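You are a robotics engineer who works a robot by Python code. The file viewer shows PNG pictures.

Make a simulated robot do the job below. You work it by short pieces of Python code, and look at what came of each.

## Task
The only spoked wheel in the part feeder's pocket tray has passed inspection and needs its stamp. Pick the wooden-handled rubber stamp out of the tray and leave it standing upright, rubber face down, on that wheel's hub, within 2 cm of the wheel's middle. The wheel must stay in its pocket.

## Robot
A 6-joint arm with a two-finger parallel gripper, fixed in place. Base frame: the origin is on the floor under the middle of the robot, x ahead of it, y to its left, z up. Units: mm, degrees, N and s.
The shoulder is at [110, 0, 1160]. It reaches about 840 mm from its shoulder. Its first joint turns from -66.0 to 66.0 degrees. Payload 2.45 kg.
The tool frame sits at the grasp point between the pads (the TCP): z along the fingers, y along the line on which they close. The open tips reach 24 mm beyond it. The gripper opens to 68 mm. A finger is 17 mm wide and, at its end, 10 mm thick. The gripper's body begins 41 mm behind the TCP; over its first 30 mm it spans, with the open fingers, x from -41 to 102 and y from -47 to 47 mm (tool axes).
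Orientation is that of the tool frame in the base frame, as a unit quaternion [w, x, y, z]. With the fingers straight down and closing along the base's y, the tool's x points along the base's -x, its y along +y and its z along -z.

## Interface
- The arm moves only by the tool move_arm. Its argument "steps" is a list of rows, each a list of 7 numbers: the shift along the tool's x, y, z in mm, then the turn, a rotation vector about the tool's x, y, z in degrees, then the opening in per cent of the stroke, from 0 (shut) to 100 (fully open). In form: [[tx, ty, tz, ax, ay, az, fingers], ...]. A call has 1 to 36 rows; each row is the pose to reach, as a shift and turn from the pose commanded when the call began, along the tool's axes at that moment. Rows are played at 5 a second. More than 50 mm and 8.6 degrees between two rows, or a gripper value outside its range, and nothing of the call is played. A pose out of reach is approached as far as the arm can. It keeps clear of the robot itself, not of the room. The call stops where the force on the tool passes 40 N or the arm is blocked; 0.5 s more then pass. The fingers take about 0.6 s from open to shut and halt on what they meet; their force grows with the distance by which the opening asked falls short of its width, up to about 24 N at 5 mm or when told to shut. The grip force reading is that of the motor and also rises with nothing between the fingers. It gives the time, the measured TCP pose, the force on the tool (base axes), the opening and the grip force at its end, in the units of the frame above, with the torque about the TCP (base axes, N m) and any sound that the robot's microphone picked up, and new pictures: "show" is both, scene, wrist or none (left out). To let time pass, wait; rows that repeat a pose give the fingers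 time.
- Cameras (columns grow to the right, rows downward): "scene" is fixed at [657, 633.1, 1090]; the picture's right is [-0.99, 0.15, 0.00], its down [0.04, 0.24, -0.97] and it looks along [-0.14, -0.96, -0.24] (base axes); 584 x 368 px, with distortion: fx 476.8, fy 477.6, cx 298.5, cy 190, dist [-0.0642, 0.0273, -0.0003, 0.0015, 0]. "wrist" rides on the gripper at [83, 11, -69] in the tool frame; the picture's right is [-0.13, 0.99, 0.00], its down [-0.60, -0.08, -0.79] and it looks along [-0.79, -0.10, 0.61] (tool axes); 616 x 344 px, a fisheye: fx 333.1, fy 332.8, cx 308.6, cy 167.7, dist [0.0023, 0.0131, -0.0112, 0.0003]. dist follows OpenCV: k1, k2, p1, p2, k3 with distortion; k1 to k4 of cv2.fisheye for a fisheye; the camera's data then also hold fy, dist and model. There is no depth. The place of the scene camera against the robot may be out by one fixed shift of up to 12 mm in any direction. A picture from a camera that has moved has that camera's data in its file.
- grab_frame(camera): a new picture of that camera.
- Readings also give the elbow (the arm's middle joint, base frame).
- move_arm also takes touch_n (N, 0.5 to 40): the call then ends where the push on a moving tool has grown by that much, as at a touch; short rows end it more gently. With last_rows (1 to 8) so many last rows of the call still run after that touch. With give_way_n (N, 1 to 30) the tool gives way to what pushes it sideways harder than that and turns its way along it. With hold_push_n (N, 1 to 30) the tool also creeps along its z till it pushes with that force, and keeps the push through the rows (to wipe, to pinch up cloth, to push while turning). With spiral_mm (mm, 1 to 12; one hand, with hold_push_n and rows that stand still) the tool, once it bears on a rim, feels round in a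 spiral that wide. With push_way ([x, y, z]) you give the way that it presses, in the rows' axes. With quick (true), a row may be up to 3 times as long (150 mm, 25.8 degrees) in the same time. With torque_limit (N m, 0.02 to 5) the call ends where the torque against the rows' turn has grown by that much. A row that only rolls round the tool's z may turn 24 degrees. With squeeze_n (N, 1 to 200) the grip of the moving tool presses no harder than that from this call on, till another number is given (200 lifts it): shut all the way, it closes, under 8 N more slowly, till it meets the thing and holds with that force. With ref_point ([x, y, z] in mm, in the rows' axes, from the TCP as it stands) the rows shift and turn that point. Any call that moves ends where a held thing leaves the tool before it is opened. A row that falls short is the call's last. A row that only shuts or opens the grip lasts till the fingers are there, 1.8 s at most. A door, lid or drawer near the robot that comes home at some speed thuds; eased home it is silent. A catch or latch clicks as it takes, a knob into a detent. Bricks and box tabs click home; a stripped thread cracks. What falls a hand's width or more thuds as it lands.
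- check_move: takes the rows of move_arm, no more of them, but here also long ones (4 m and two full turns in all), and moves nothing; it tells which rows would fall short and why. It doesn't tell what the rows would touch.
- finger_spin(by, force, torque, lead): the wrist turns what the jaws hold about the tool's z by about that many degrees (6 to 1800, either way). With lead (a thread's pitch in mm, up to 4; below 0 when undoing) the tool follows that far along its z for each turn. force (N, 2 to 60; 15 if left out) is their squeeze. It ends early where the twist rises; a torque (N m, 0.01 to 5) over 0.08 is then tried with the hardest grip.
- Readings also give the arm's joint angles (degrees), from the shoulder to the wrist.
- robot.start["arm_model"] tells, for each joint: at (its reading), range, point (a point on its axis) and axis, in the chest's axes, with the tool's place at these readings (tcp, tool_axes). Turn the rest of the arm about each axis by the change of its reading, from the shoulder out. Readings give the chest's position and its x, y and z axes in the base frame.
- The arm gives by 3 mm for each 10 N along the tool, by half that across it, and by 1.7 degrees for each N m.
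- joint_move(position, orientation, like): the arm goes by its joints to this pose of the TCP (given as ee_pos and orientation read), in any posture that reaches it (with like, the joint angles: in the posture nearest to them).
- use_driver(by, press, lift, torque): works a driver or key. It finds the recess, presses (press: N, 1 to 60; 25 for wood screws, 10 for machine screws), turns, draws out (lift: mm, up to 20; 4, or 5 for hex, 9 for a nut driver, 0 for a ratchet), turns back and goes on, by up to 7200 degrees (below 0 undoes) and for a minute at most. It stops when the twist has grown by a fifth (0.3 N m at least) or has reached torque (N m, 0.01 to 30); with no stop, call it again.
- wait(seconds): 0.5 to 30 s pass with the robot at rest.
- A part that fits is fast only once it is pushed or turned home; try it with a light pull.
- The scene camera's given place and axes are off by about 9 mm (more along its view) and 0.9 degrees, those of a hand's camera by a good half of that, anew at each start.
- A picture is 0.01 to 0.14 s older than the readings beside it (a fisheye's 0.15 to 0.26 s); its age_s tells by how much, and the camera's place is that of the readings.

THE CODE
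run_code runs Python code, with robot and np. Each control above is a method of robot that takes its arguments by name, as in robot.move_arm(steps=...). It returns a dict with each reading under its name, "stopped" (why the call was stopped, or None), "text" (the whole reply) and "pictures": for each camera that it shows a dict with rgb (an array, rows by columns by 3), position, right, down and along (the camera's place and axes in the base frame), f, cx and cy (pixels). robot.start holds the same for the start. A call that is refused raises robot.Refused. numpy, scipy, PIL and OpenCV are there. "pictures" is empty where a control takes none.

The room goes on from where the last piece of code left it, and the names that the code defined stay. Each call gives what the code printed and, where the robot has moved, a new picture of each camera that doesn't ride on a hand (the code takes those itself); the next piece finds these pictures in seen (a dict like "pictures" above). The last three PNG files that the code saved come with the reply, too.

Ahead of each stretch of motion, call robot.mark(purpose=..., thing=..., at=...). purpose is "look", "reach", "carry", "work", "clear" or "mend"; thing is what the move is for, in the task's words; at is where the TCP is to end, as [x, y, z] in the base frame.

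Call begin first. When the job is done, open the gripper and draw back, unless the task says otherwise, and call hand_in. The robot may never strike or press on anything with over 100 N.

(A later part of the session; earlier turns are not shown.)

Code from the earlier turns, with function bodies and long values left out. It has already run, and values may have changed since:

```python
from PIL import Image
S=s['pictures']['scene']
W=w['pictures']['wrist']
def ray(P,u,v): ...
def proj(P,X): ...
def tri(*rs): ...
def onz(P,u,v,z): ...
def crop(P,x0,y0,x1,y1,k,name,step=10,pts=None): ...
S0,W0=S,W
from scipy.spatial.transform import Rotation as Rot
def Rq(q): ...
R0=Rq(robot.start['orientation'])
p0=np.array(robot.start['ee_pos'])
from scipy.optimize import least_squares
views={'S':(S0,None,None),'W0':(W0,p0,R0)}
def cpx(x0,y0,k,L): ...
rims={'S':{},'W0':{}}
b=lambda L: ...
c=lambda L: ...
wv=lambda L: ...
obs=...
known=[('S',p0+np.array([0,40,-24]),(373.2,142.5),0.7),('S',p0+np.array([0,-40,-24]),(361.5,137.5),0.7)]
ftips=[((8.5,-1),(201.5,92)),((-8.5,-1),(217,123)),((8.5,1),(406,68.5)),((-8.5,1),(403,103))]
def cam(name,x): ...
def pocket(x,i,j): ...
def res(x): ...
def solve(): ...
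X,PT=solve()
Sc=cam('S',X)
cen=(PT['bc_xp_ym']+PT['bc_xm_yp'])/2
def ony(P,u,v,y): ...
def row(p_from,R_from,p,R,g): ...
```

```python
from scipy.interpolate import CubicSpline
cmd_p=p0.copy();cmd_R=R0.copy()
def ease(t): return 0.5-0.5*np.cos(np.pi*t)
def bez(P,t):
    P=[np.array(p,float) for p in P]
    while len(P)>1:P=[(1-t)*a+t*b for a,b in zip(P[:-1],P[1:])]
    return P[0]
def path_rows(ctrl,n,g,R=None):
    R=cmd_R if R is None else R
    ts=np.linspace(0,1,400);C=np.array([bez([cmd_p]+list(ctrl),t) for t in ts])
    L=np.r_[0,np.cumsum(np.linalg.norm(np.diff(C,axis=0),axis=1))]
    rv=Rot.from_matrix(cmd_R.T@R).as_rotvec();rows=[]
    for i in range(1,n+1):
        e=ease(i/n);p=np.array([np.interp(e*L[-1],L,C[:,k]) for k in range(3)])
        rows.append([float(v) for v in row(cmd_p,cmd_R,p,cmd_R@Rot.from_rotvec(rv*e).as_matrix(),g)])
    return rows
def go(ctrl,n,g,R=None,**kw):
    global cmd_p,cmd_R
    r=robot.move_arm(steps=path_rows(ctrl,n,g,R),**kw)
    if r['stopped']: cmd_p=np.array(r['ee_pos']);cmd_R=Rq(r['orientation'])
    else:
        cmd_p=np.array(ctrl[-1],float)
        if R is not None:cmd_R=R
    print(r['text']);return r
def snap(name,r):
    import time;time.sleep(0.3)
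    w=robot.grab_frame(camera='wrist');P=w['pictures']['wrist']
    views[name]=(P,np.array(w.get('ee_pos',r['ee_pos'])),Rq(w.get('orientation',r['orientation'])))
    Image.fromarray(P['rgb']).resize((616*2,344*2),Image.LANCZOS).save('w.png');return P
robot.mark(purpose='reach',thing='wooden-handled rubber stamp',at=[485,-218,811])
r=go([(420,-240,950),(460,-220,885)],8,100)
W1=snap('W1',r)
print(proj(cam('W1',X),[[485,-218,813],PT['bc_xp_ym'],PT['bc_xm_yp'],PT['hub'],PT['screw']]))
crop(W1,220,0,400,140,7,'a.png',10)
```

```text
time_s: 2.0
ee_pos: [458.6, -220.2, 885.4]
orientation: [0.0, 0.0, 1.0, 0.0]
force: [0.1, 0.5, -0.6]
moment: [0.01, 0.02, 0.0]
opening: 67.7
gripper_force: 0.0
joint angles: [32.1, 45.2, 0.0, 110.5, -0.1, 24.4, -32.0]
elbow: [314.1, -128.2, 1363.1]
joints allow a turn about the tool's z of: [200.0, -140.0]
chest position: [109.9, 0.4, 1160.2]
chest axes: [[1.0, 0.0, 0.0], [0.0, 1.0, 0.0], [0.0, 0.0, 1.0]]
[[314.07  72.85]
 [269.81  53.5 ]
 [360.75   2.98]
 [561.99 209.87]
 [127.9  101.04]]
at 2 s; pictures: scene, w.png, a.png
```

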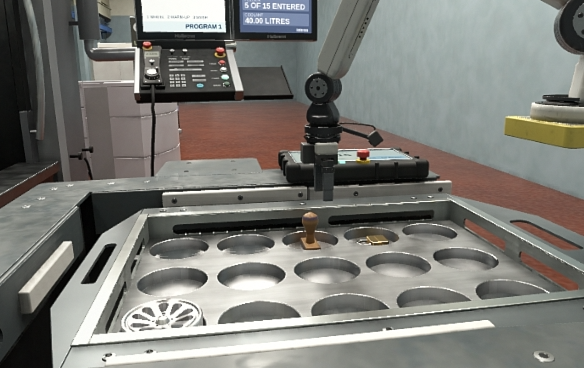

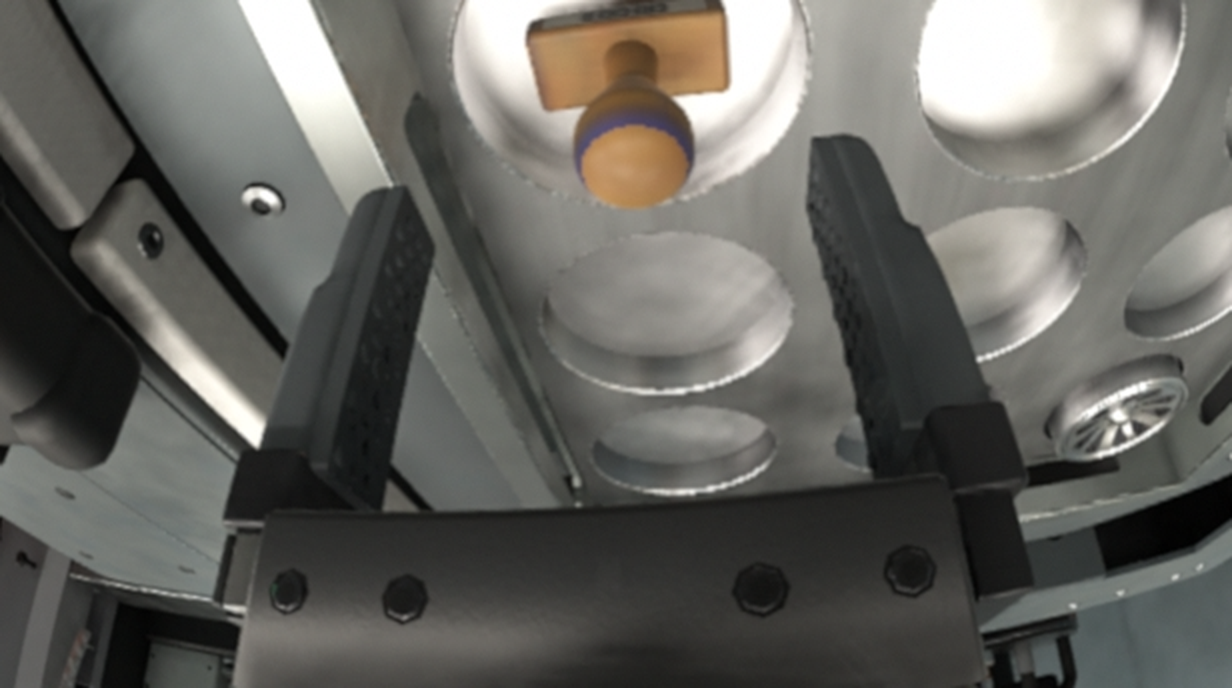

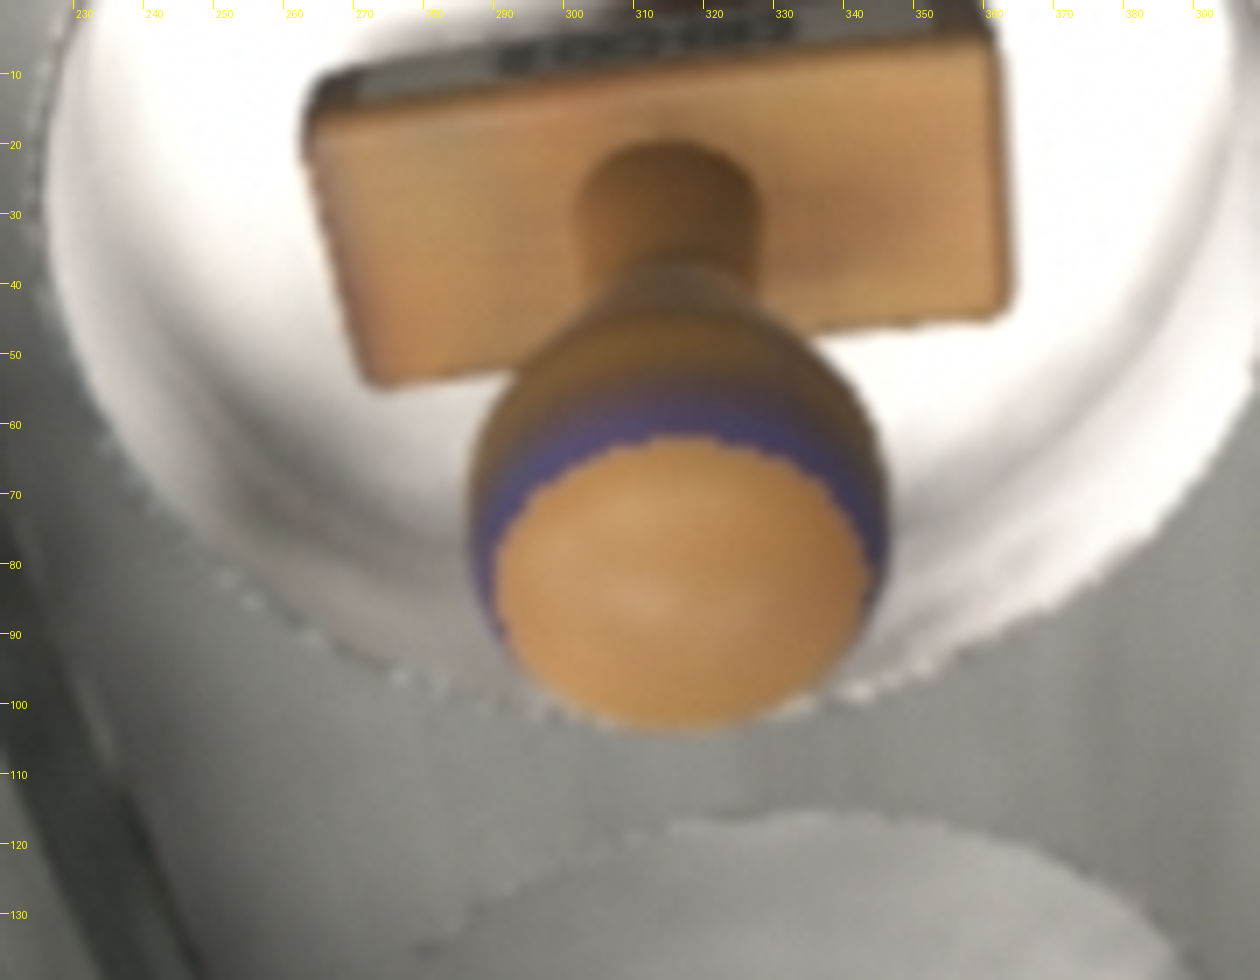

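```python
print(views['W1'][1],W1['position'])
S1=seen['scene']
p1=views['W1'][1]
crop(S1,295,160,355,225,14,'a.png',10,pts=proj(cam('S',X),[p1+[0,40,-24],p1+[0,-40,-24]]))
crop(W1,500,160,616,250,10,'b.png',10)
crop(W1,40,70,420,260,4,'c.png',20)
```

```text
[ 458.6 -220.2  885.4] [ 376.  -207.3  953.2]
at 2 s; pictures: a.png, b.png, c.png
```

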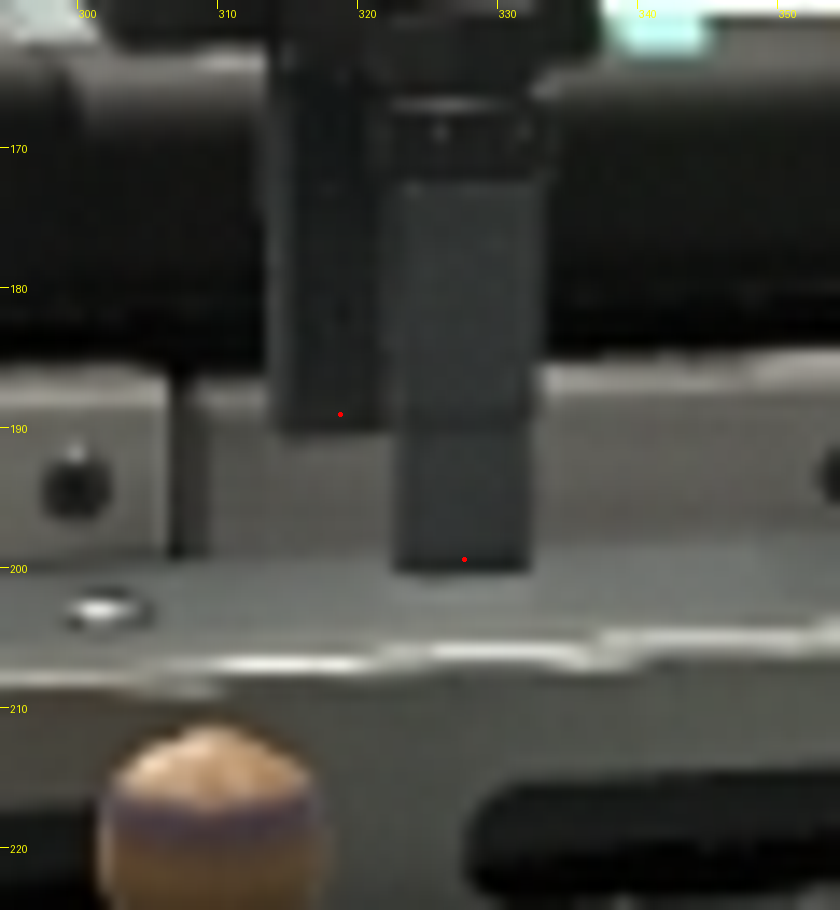

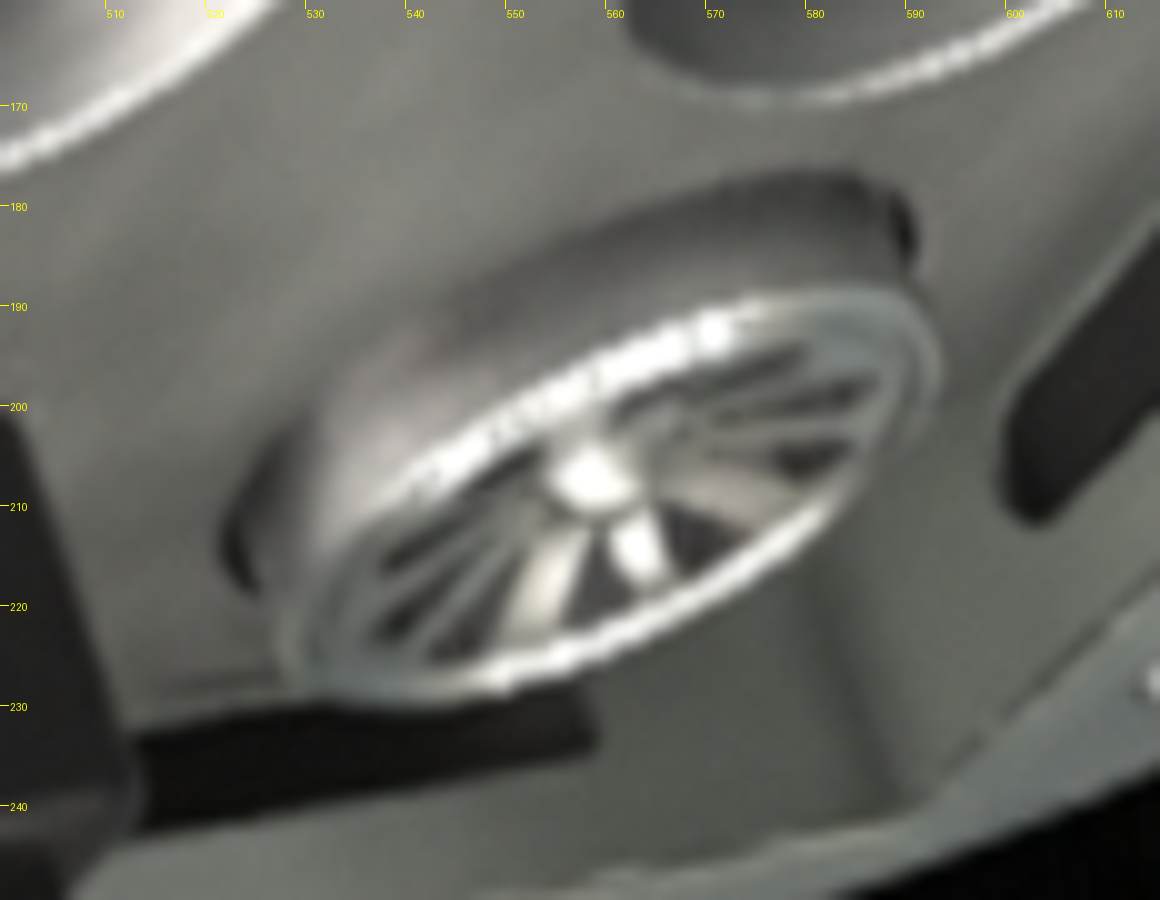

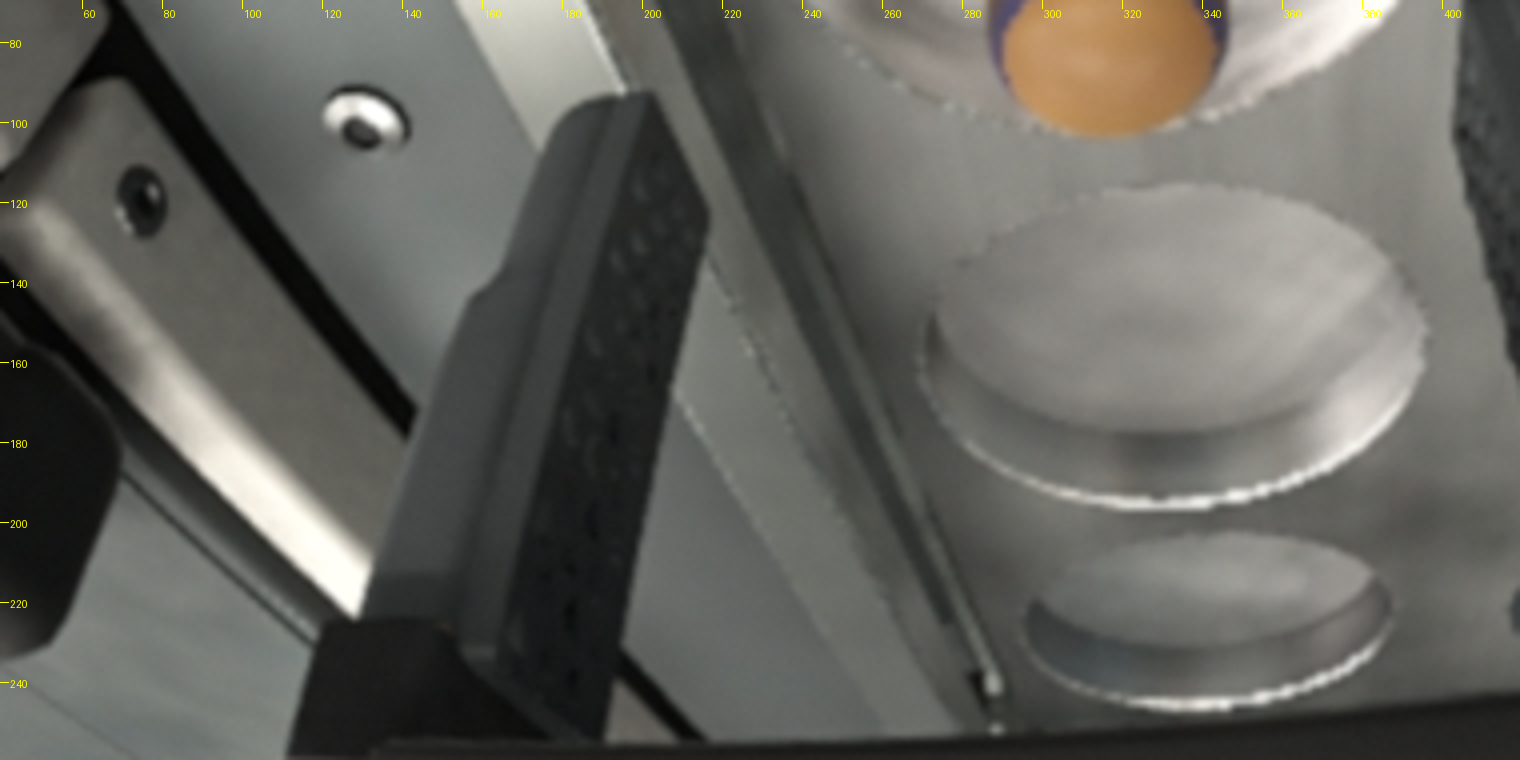

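```python
known[:]=[('S',p0+np.array([0,43,-24]),(373.2,142.7),0.7),('S',p0+np.array([0,-35.5,-24]),(361.7,137.7),0.7),('S',p1+np.array([0,43,-24]),(327.6,200.3),0.7),('S',p1+np.array([0,-35.5,-24]),(319.3,190.4),0.7)]
cc=lambda L:cpx(40,70,4,L);aa=lambda L:cpx(220,0,7,L);ww=lambda L:cpx(0,0,2,L);bb=lambda L:cpx(500,160,10,L)
rims['W1']={(3,0):cc([(920,360),(1170,503),(1427,340),(1180,184)]),(4,0):cc([(1020,625),(1200,705),(1395,610),(1230,531)]),
 (2,0):aa([(35,190),(250,598),(400,677),(925,665),(1150,525)]),(2,1):ww([(917,75),(1020,179),(1185,30),(1120,145)]),(3,2):bb([(780,99),(1000,35)]),(4,2):bb([(220,540),(810,170),(918,235)])}
obs['screw']['W1']=(130.8,100);obs['r1']['W1']=(74.8,119.8);obs['bc_xp_ym']['W1']=(272,55.5);obs['bc_xm_yp']['W1']=(362.5,4.5)
obs['hub']['W1']=(559,206.7);obs['hub']['W0']=(551.5,191);obs['hub']['S']=(162,320)
obs['knob']={'S':(309.7,220),'W1':(316.5,74)}
obs['bc_xp_yp']={'S':(305,248),'W1':(364.5,44.5)}
obs['bc_xm_ym']={'W0':(380,66),'W1':(262.5,17)}
X,PT=solve()
wr={'S':cpx(110,285,10,[(110,375),(640,138),(918,270),(300,200),(820,170),(140,450)]),'W1':bb([(275,640),(400,708),(850,285),(943,365),(550,378),(700,610),(820,530)]),'W0':wv([(940,965),(990,997),(1150,832),(1188,865),(1100,965),(1030,875)])}
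def rres(q):
    r=[]
    for n,L in wr.items():
        C=cam(n,X)
        for u,v in L:
            f=lambda u,v:np.linalg.norm(onz(C,u,v,q[2])-q[:3])-q[3]
            e=f(u,v);r.append(e/(np.hypot(f(u+.2,v)-e,f(u,v+.2)-e)/.2))
    return r
o=least_squares(rres,[732,76,787,52]);print(o.x,np.abs(o.fun).max())
# pocket floor depth
for n,uv,ij in [('W1',cc([(1170,430)])[0],(3,0)),('W1',cc([(1200,646)])[0],(4,0)),('S',c([(380,287)])[0],(1,1))]:
    C=cam(n,X);c0=pocket(X,*ij)
    print(least_squares(lambda z:np.linalg.norm(onz(C,*uv,z[0])[:2]-c0[:2])-X[18],[750]).x)
```

```text
rms 0.6871852303125074 max 3.5077025907337096
scene [-0.14 -0.38 -1.09 -6.26 14.03  0.42] wrist [-0.03  0.06  0.62 -6.94  0.91 -0.29] [0.09 0.08 0.12 0.65 0.46 0.79]
tray [ 485.38 -217.51  772.17    0.1   124.69  146.88   55.28   36.76] [0.65 0.49 0.82 0.16 0.41 0.55 0.2  0.48]
screw [ 481.28 -326.33  815.31] [0.91 0.82 1.08]
sc1 [ 732.97 -326.32  815.75] [1.8  1.42 1.32]
sc2 [ 773.48 -326.47  816.08] [1.88 1.53 1.34]
r1 [ 479.29 -368.01  824.66] [0.93 0.95 1.04]
r2 [ 612.29 -367.59  825.2 ] [1.65 1.18 1.33]
r3 [ 753.09 -366.55  824.12] [1.91 1.52 1.36]
estop [ 328.16 -389.03  910.58] [1.62 2.45 3.21]
green [ 377.61 -391.13  890.31] [1.19 1.12 1.54]
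hub [734.82  74.36 781.11] [1.69 1.49 1.16]
bc_xp_ym [ 499.59 -247.66  766.13] [1.   0.64 1.33]
bc_xm_yp [ 470.56 -186.67  765.58] [0.88 0.61 1.35]
knob [ 485.81 -216.96  812.42] [1.05 0.55 1.36]
bc_xp_yp [ 499.34 -186.62  766.36] [1.02 0.63 1.43]
bc_xm_ym [ 473.6  -248.73  760.04] [1.3  0.64 2.18]
pocket42 [734.26  76.68 772.17]
[734.68  75.11 786.98  51.23] 0.8669541261147872
[748.72]
[749.76]
[751.26]
at 2 s; pictures: none, as the robot has not moved
```

```python
robot.mark(purpose='reach',thing='wooden-handled rubber stamp',at=[485.8,-217.2,812])
r=go([(485.8,-217.2,860),(485.8,-217.2,812)],6,85)
W2=snap('W2',r);S2=robot.grab_frame(camera='scene')['pictures']['scene']
print(proj(cam('W2',X),[PT['knob'],views['W2'][1]]))
crop(S2,270,170,360,265,10,'a.png',10)
```

```text
time_s: 3.5
ee_pos: [485.7, -215.0, 811.7]
orientation: [-0.001, 0.0, 1.0, 0.0]
force: [-0.6, -0.2, -0.3]
moment: [0.02, -0.01, -0.03]
opening: 57.8
gripper_force: 0.1
joint angles: [29.9, 58.6, 0.0, 100.7, -0.1, 20.7, -29.8]
elbow: [356.2, -141.0, 1298.8]
joints allow a turn about the tool's z of: [200.0, -140.0]
chest position: [109.9, 0.4, 1160.2]
chest axes: [[1.0, 0.0, 0.0], [0.0, 1.0, 0.0], [0.0, 0.0, 1.0]]
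[[300.54 142.98]
 [306.71 140.45]]
at 4 s; pictures: scene, w.png, a.png
```

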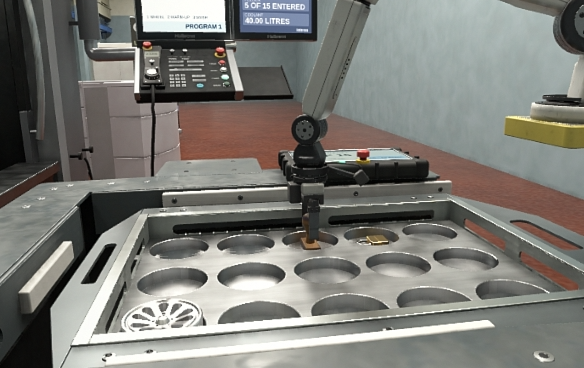

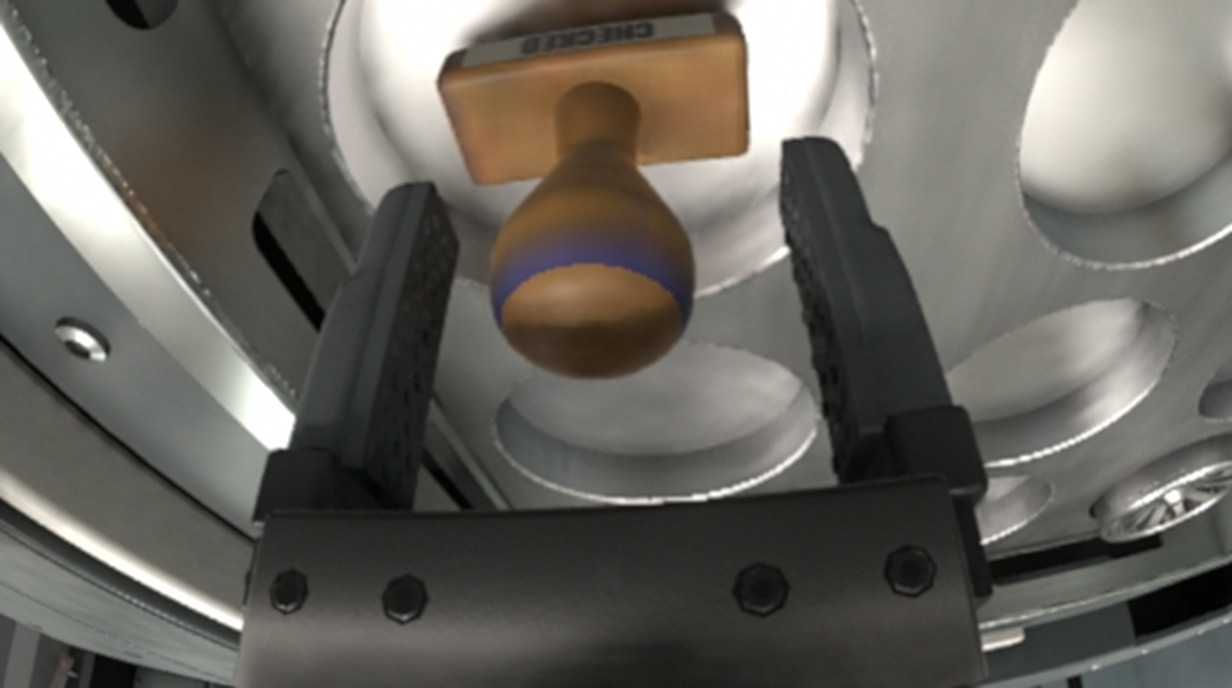

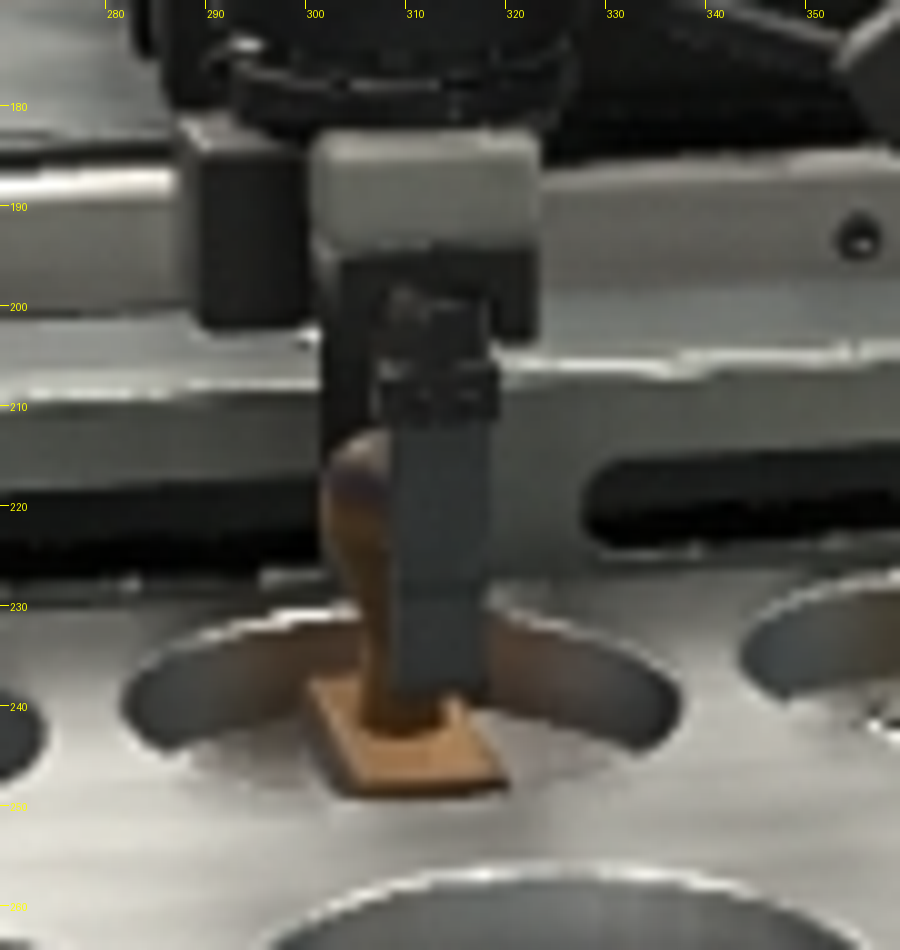

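```python
robot.mark(purpose='reach',thing='wooden-handled rubber stamp',at=[485.8,-219.6,812])
r=robot.move_arm(steps=[[0,-2.4,0,0,0,0,68],[0,-2.4,0,0,0,0,0],[0,-2.4,0,0,0,0,0]],squeeze_n=20);print(r['text'])
cmd_p=cmd_p+np.array([0,-2.4,0])
W3=snap('W3',r);S3=robot.grab_frame(camera='scene')['pictures']['scene']
crop(S3,270,170,360,265,10,'a.png',10)
```

```text
time_s: 5.0
ee_pos: [484.8, -219.0, 812.8]
orientation: [0.0, 0.0, 1.0, 0.0]
force: [-0.4, 0.3, 1.0]
mean force: [0.04, -0.1, 0.16]
moment: [0.01, 0.02, -0.02]
opening: 30.2
gripper_force: 18.7
joint angles: [30.2, 58.6, 0.0, 100.5, -0.1, 20.9, -30.1]
elbow: [355.0, -146.8, 1297.8]
joints allow a turn about the tool's z of: [200.0, -140.0]
chest position: [109.9, 0.4, 1160.2]
chest axes: [[1.0, 0.0, 0.0], [0.0, 1.0, 0.0], [0.0, 0.0, 1.0]]
at 5 s; pictures: scene, w.png, a.png
```

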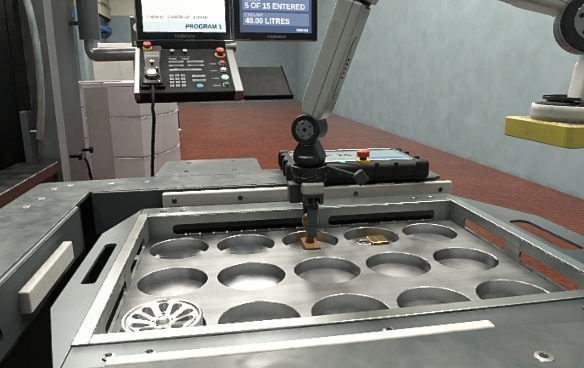

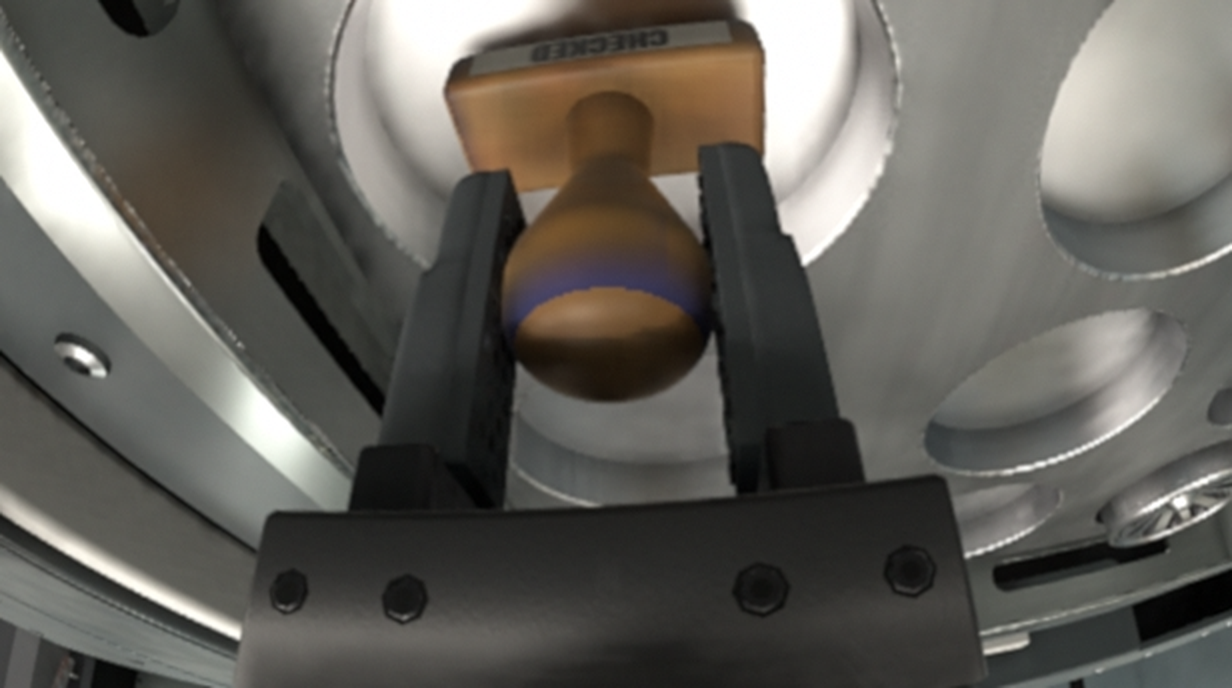

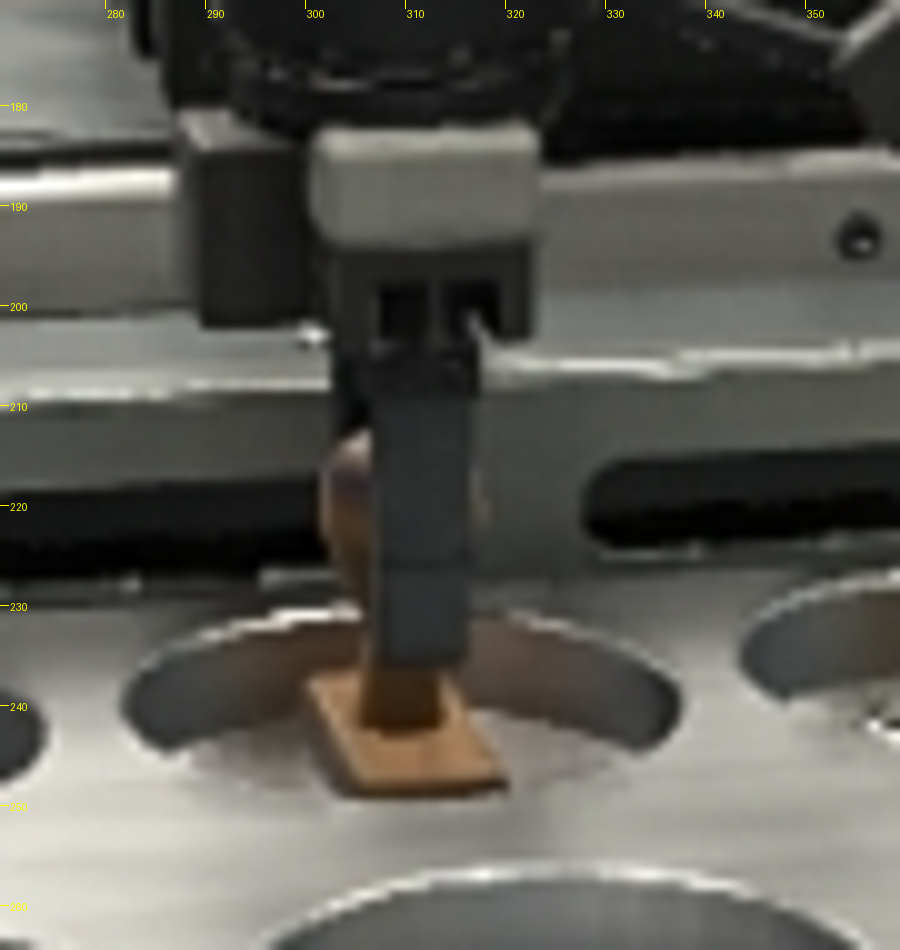

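```python
robot.mark(purpose='carry',thing='wooden-handled rubber stamp',at=[734.7,75,845])
ctrl=[(485.8,-219.6,890),(485.8,-219.6,895),(560,-140,890),(680,-12,885)]
rows=path_rows(ctrl,14,0);print(np.array([cmd_p+cmd_R@np.array(q[:3]) for q in rows]))
r=go(ctrl,14,0)
W4=snap('W4',r);S4=robot.grab_frame(camera='scene')['pictures']['scene']
print(proj(cam('W4',X),[PT['hub']]))
crop(W4,330,0,540,170,6,'a.png',10)
crop(S4,150,150,290,340,6,'b.png',10)
```

```text
[[ 485.8  -219.6   816.26]
 [ 485.86 -219.54  828.84]
 [ 486.69 -218.65  849.06]
 [ 493.59 -211.25  873.49]
 [ 513.51 -189.92  885.99]
 [ 537.94 -163.77  889.15]
 [ 563.78 -136.12  889.48]
 [ 589.63 -108.48  888.82]
 [ 614.19  -82.24  887.85]
 [ 636.23  -58.71  886.89]
 [ 654.63  -39.07  886.08]
 [ 668.48  -24.28  885.49]
 [ 677.08  -15.11  885.12]
 [ 680.    -12.    885.  ]]
time_s: 8.1
ee_pos: [677.8, -12.7, 887.5]
orientation: [-0.002, 0.001, 1.0, -0.002]
force: [0.2, 0.2, -0.3]
moment: [-0.01, -0.02, -0.01]
opening: 0.0
gripper_force: 0.1
joint angles: [1.2, 63.7, 0.0, 68.8, -0.2, 47.7, -0.9]
elbow: [404.6, -1.2, 1277.0]
joints allow a turn about the tool's z of: [170.0, -170.0]
chest position: [109.9, 0.4, 1160.2]
chest axes: [[1.0, 0.0, 0.0], [0.0, 1.0, 0.0], [0.0, 0.0, 1.0]]
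stopped in row 14: the held thing left the tool; the commanded pose is now the measured one
[[448.59  72.79]]
at 9 s; pictures: scene, w.png, a.png, b.png
```

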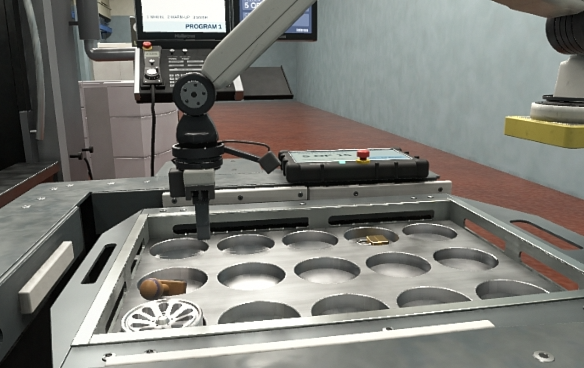

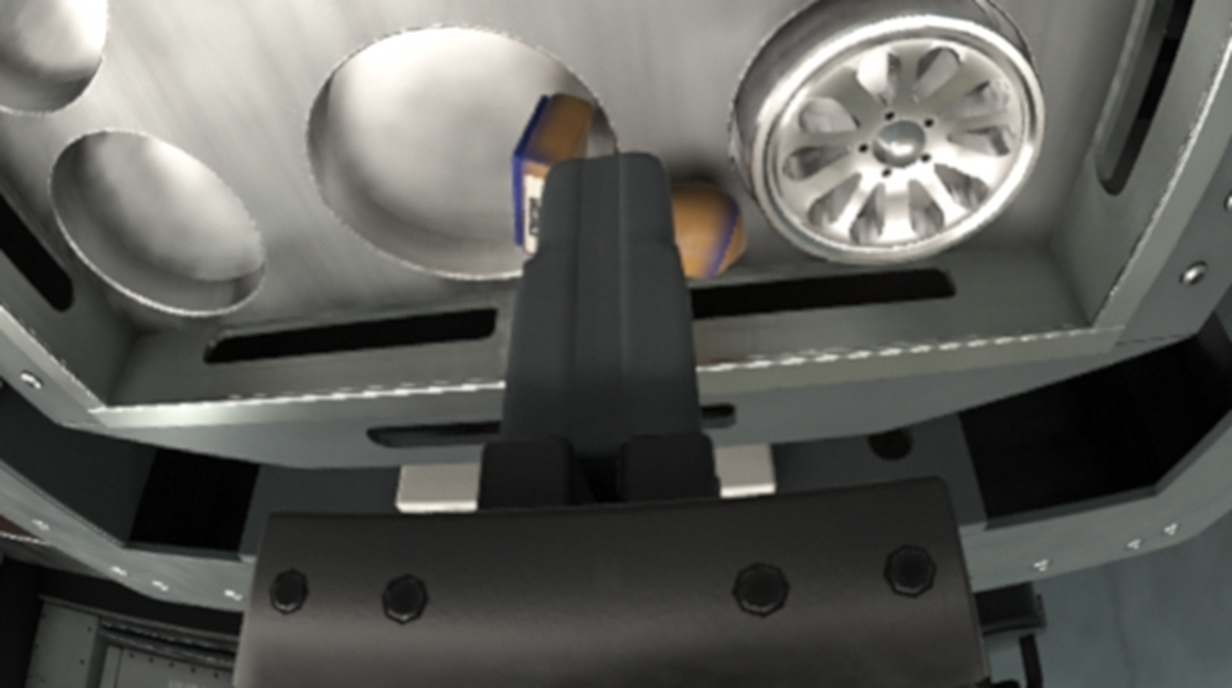

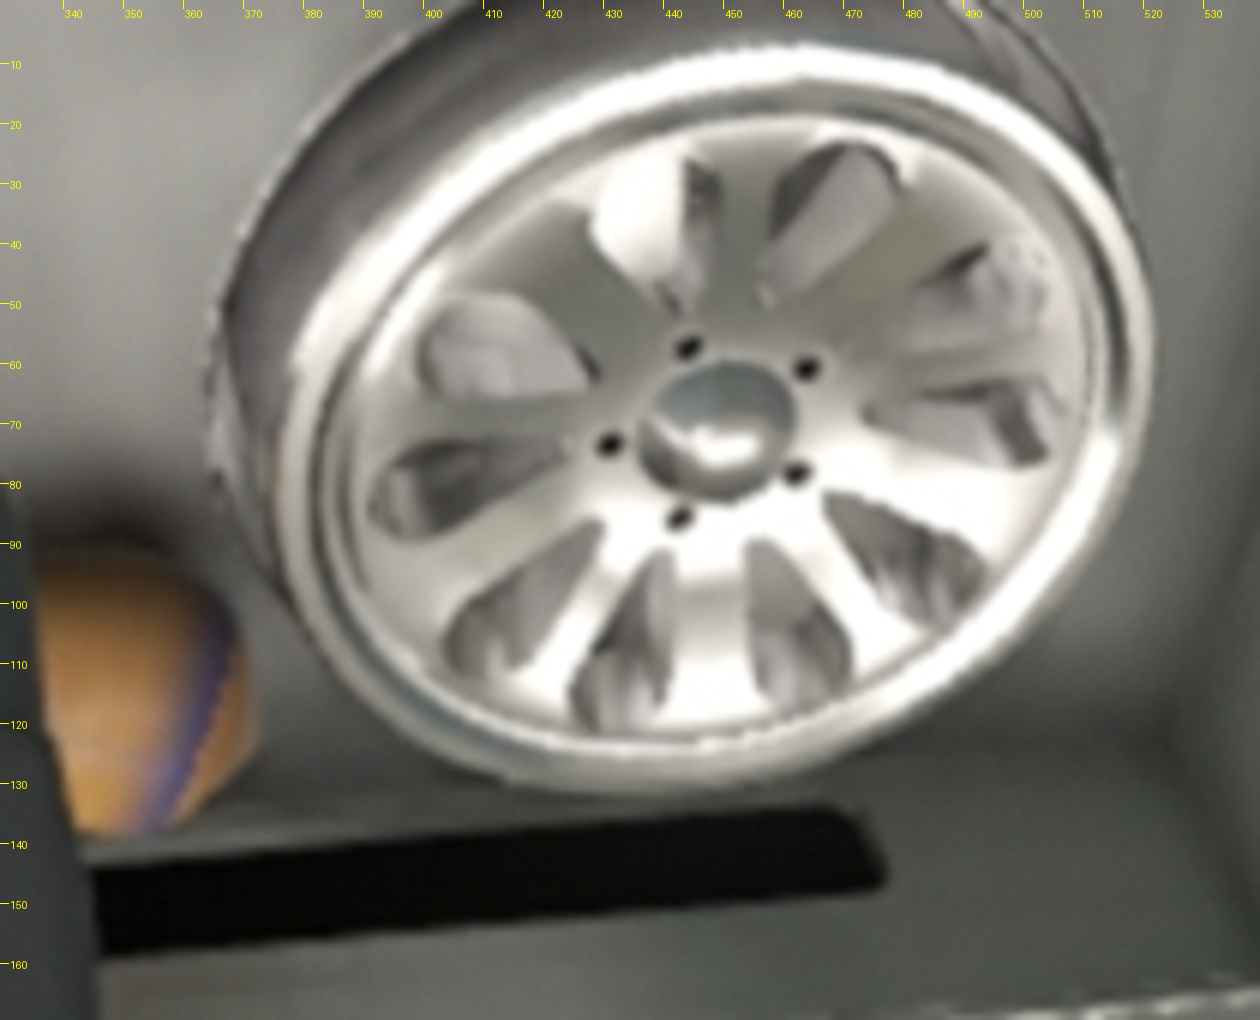

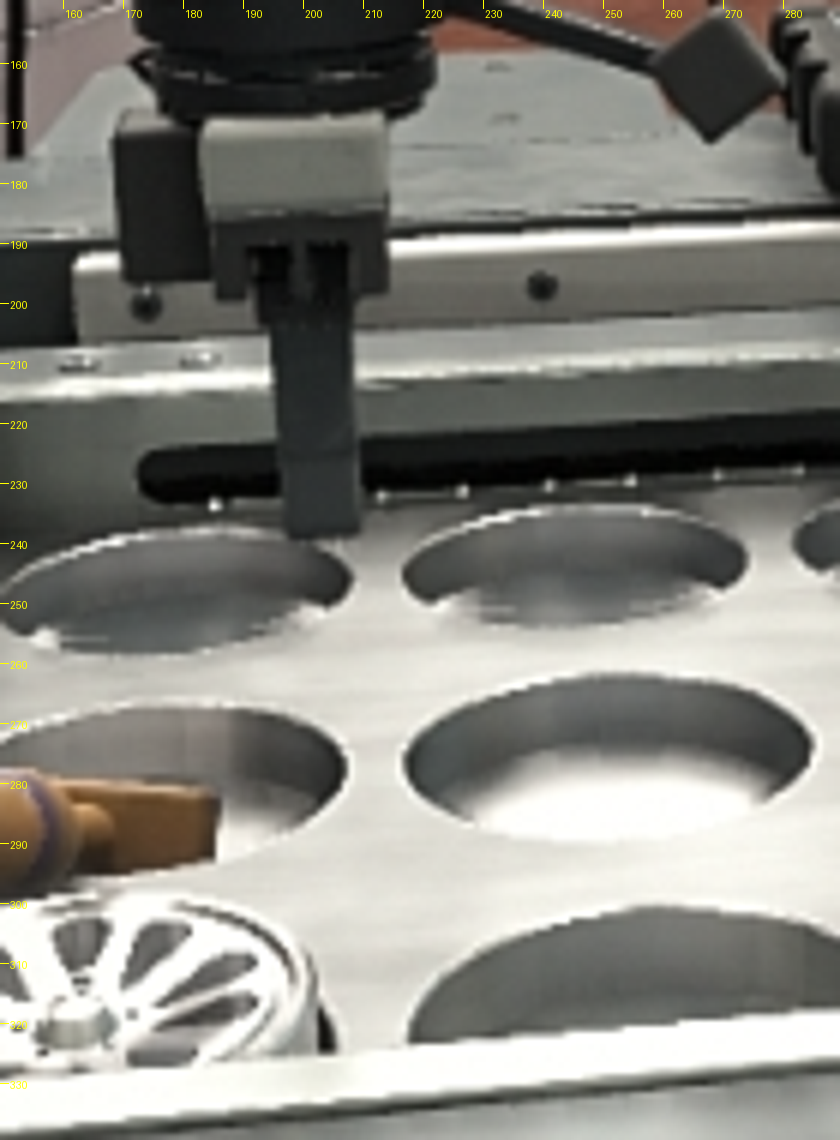

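```python
W5=snap('W5',r);s=robot.grab_frame(camera='scene');S5=s['pictures']['scene'];print(s['text'])
print(views['W5'][1],W5['position'],W5['age_s'],W4['position'])
crop(W5,230,20,400,160,8,'a.png',10)
crop(S5,120,255,215,320,14,'b.png',5)
```

```text
taken
[677.8 -12.7 887.5] [595.3  -0.7 954.6] 0.231 [595.3  -0.7 954.6]
at 9 s; pictures: w.png, a.png, b.png
```

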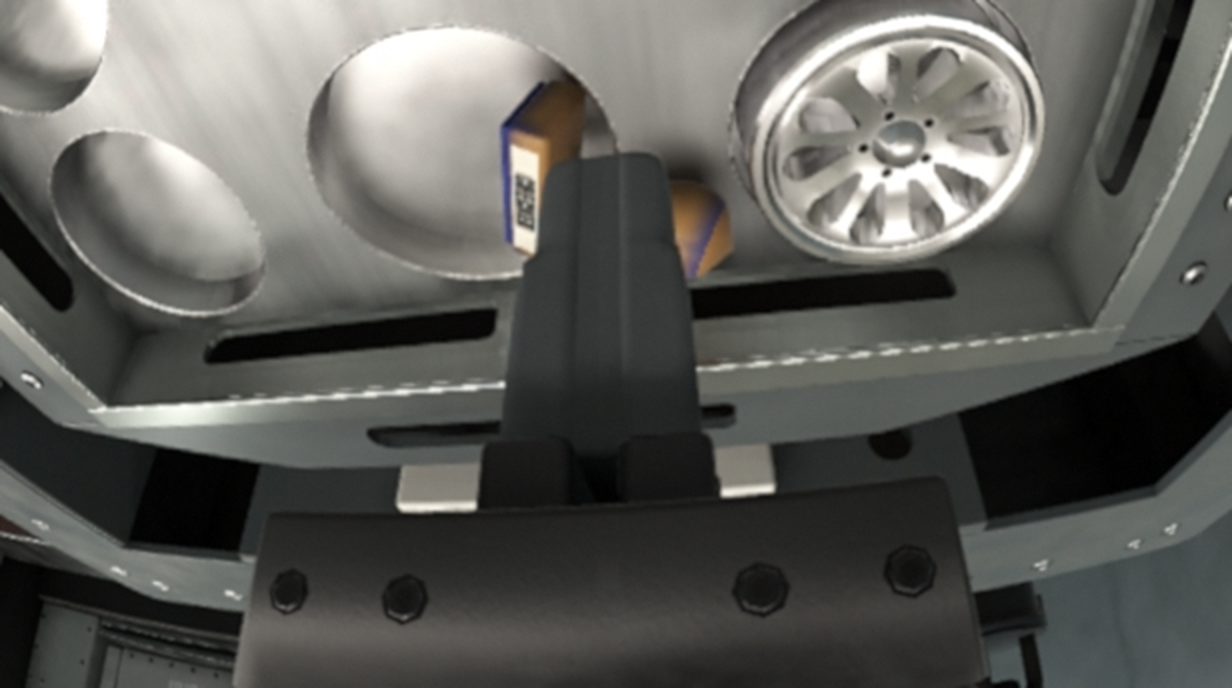

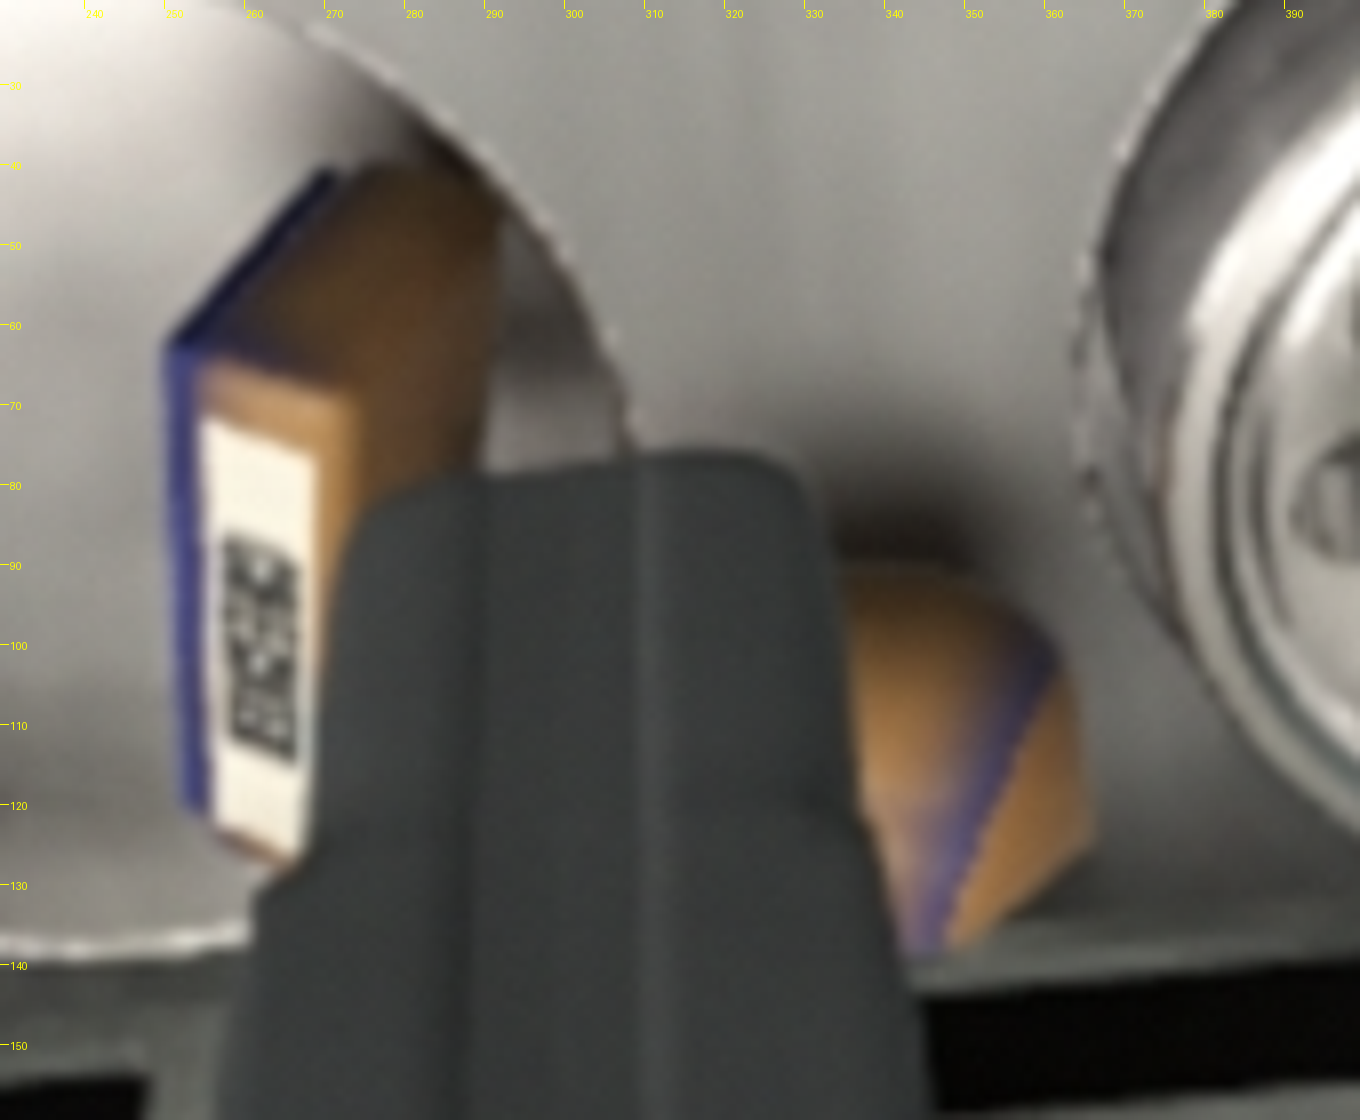

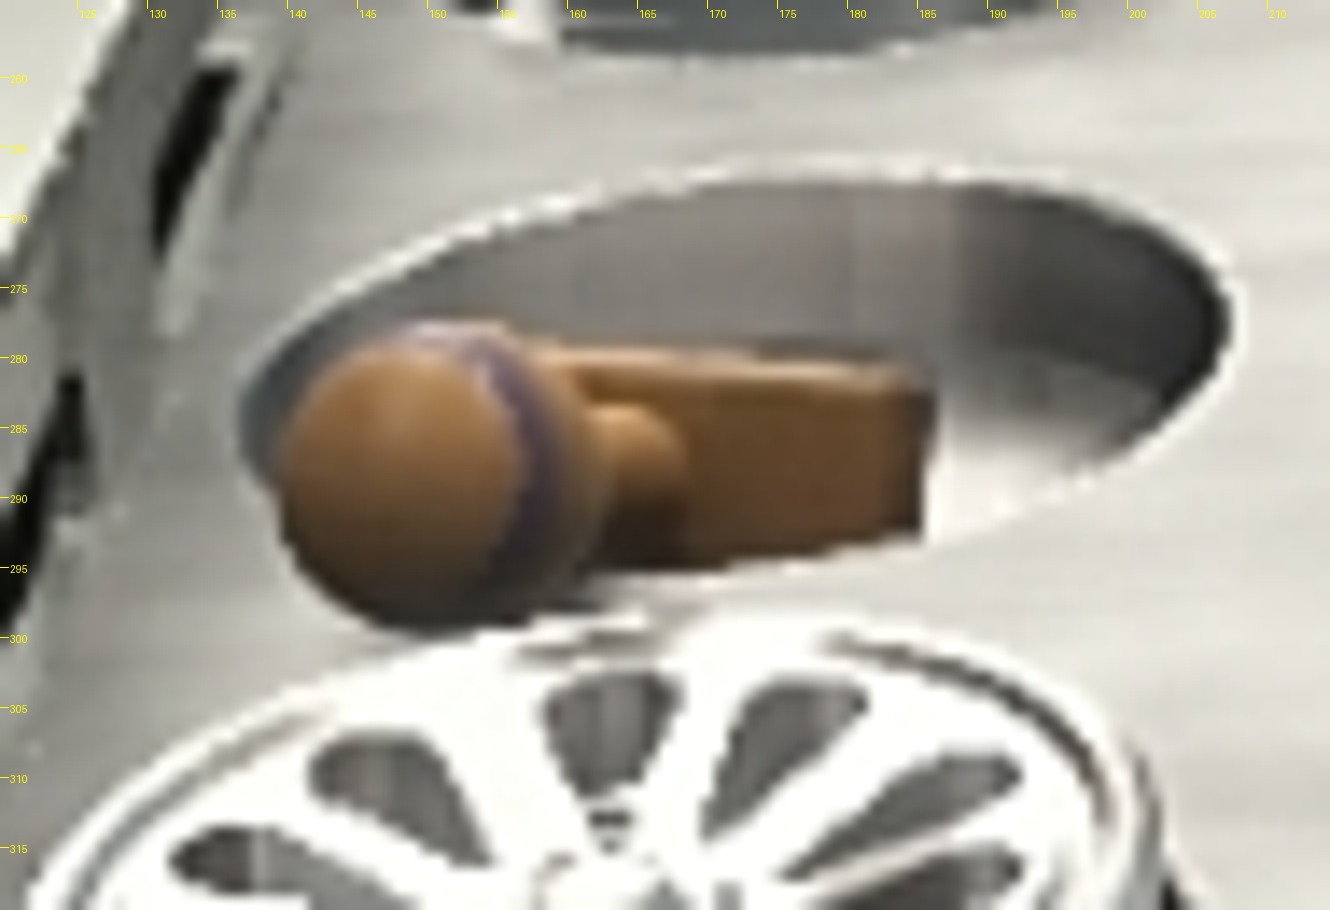

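```python
W6=snap('W6',r);S6=robot.grab_frame(camera='scene')['pictures']['scene']
d=np.abs(W6['rgb'].astype(int)-W5['rgb']).max(2);print('wrist diff',(d[20:150,230:400]>30).sum())
d=np.abs(S6['rgb'].astype(int)-S5['rgb']).max(2);print('scene diff',(d[260:320,120:215]>30).sum())
d=np.abs(S6['rgb'].astype(int)-S0['rgb']).max(2);print('wheel diff',(d[302:335,118:210]>30).sum())
th=np.linspace(0,2*np.pi,40)
def rimpts(ijs): return np.concatenate([pocket(X,*ij)+X[18]*np.c_[np.cos(th),np.sin(th),0*th] for ij in ijs])
crop(W6,0,0,330,220,4,'a.png',20,pts=proj(cam('W6',X),np.r_[rimpts([(4,0),(4,1),(3,0),(4,2)]),[PT['sc1'],PT['sc2']]]))
crop(W3,0,0,330,270,4,'b.png',20,pts=proj(cam('W3',X),np.r_[rimpts([(2,0),(3,0)]),[PT['screw'],PT['knob'],PT['bc_xm_yp']]]))
crop(W3,300,0,616,290,4,'c.png',20,pts=proj(cam('W3',X),np.r_[rimpts([(2,0),(2,1),(3,1),(4,1)]),[PT['hub'],PT['bc_xm_yp']]]))
```

```text
wrist diff 0
scene diff 0
wheel diff 15
at 9 s; pictures: a.png, b.png, c.png
```

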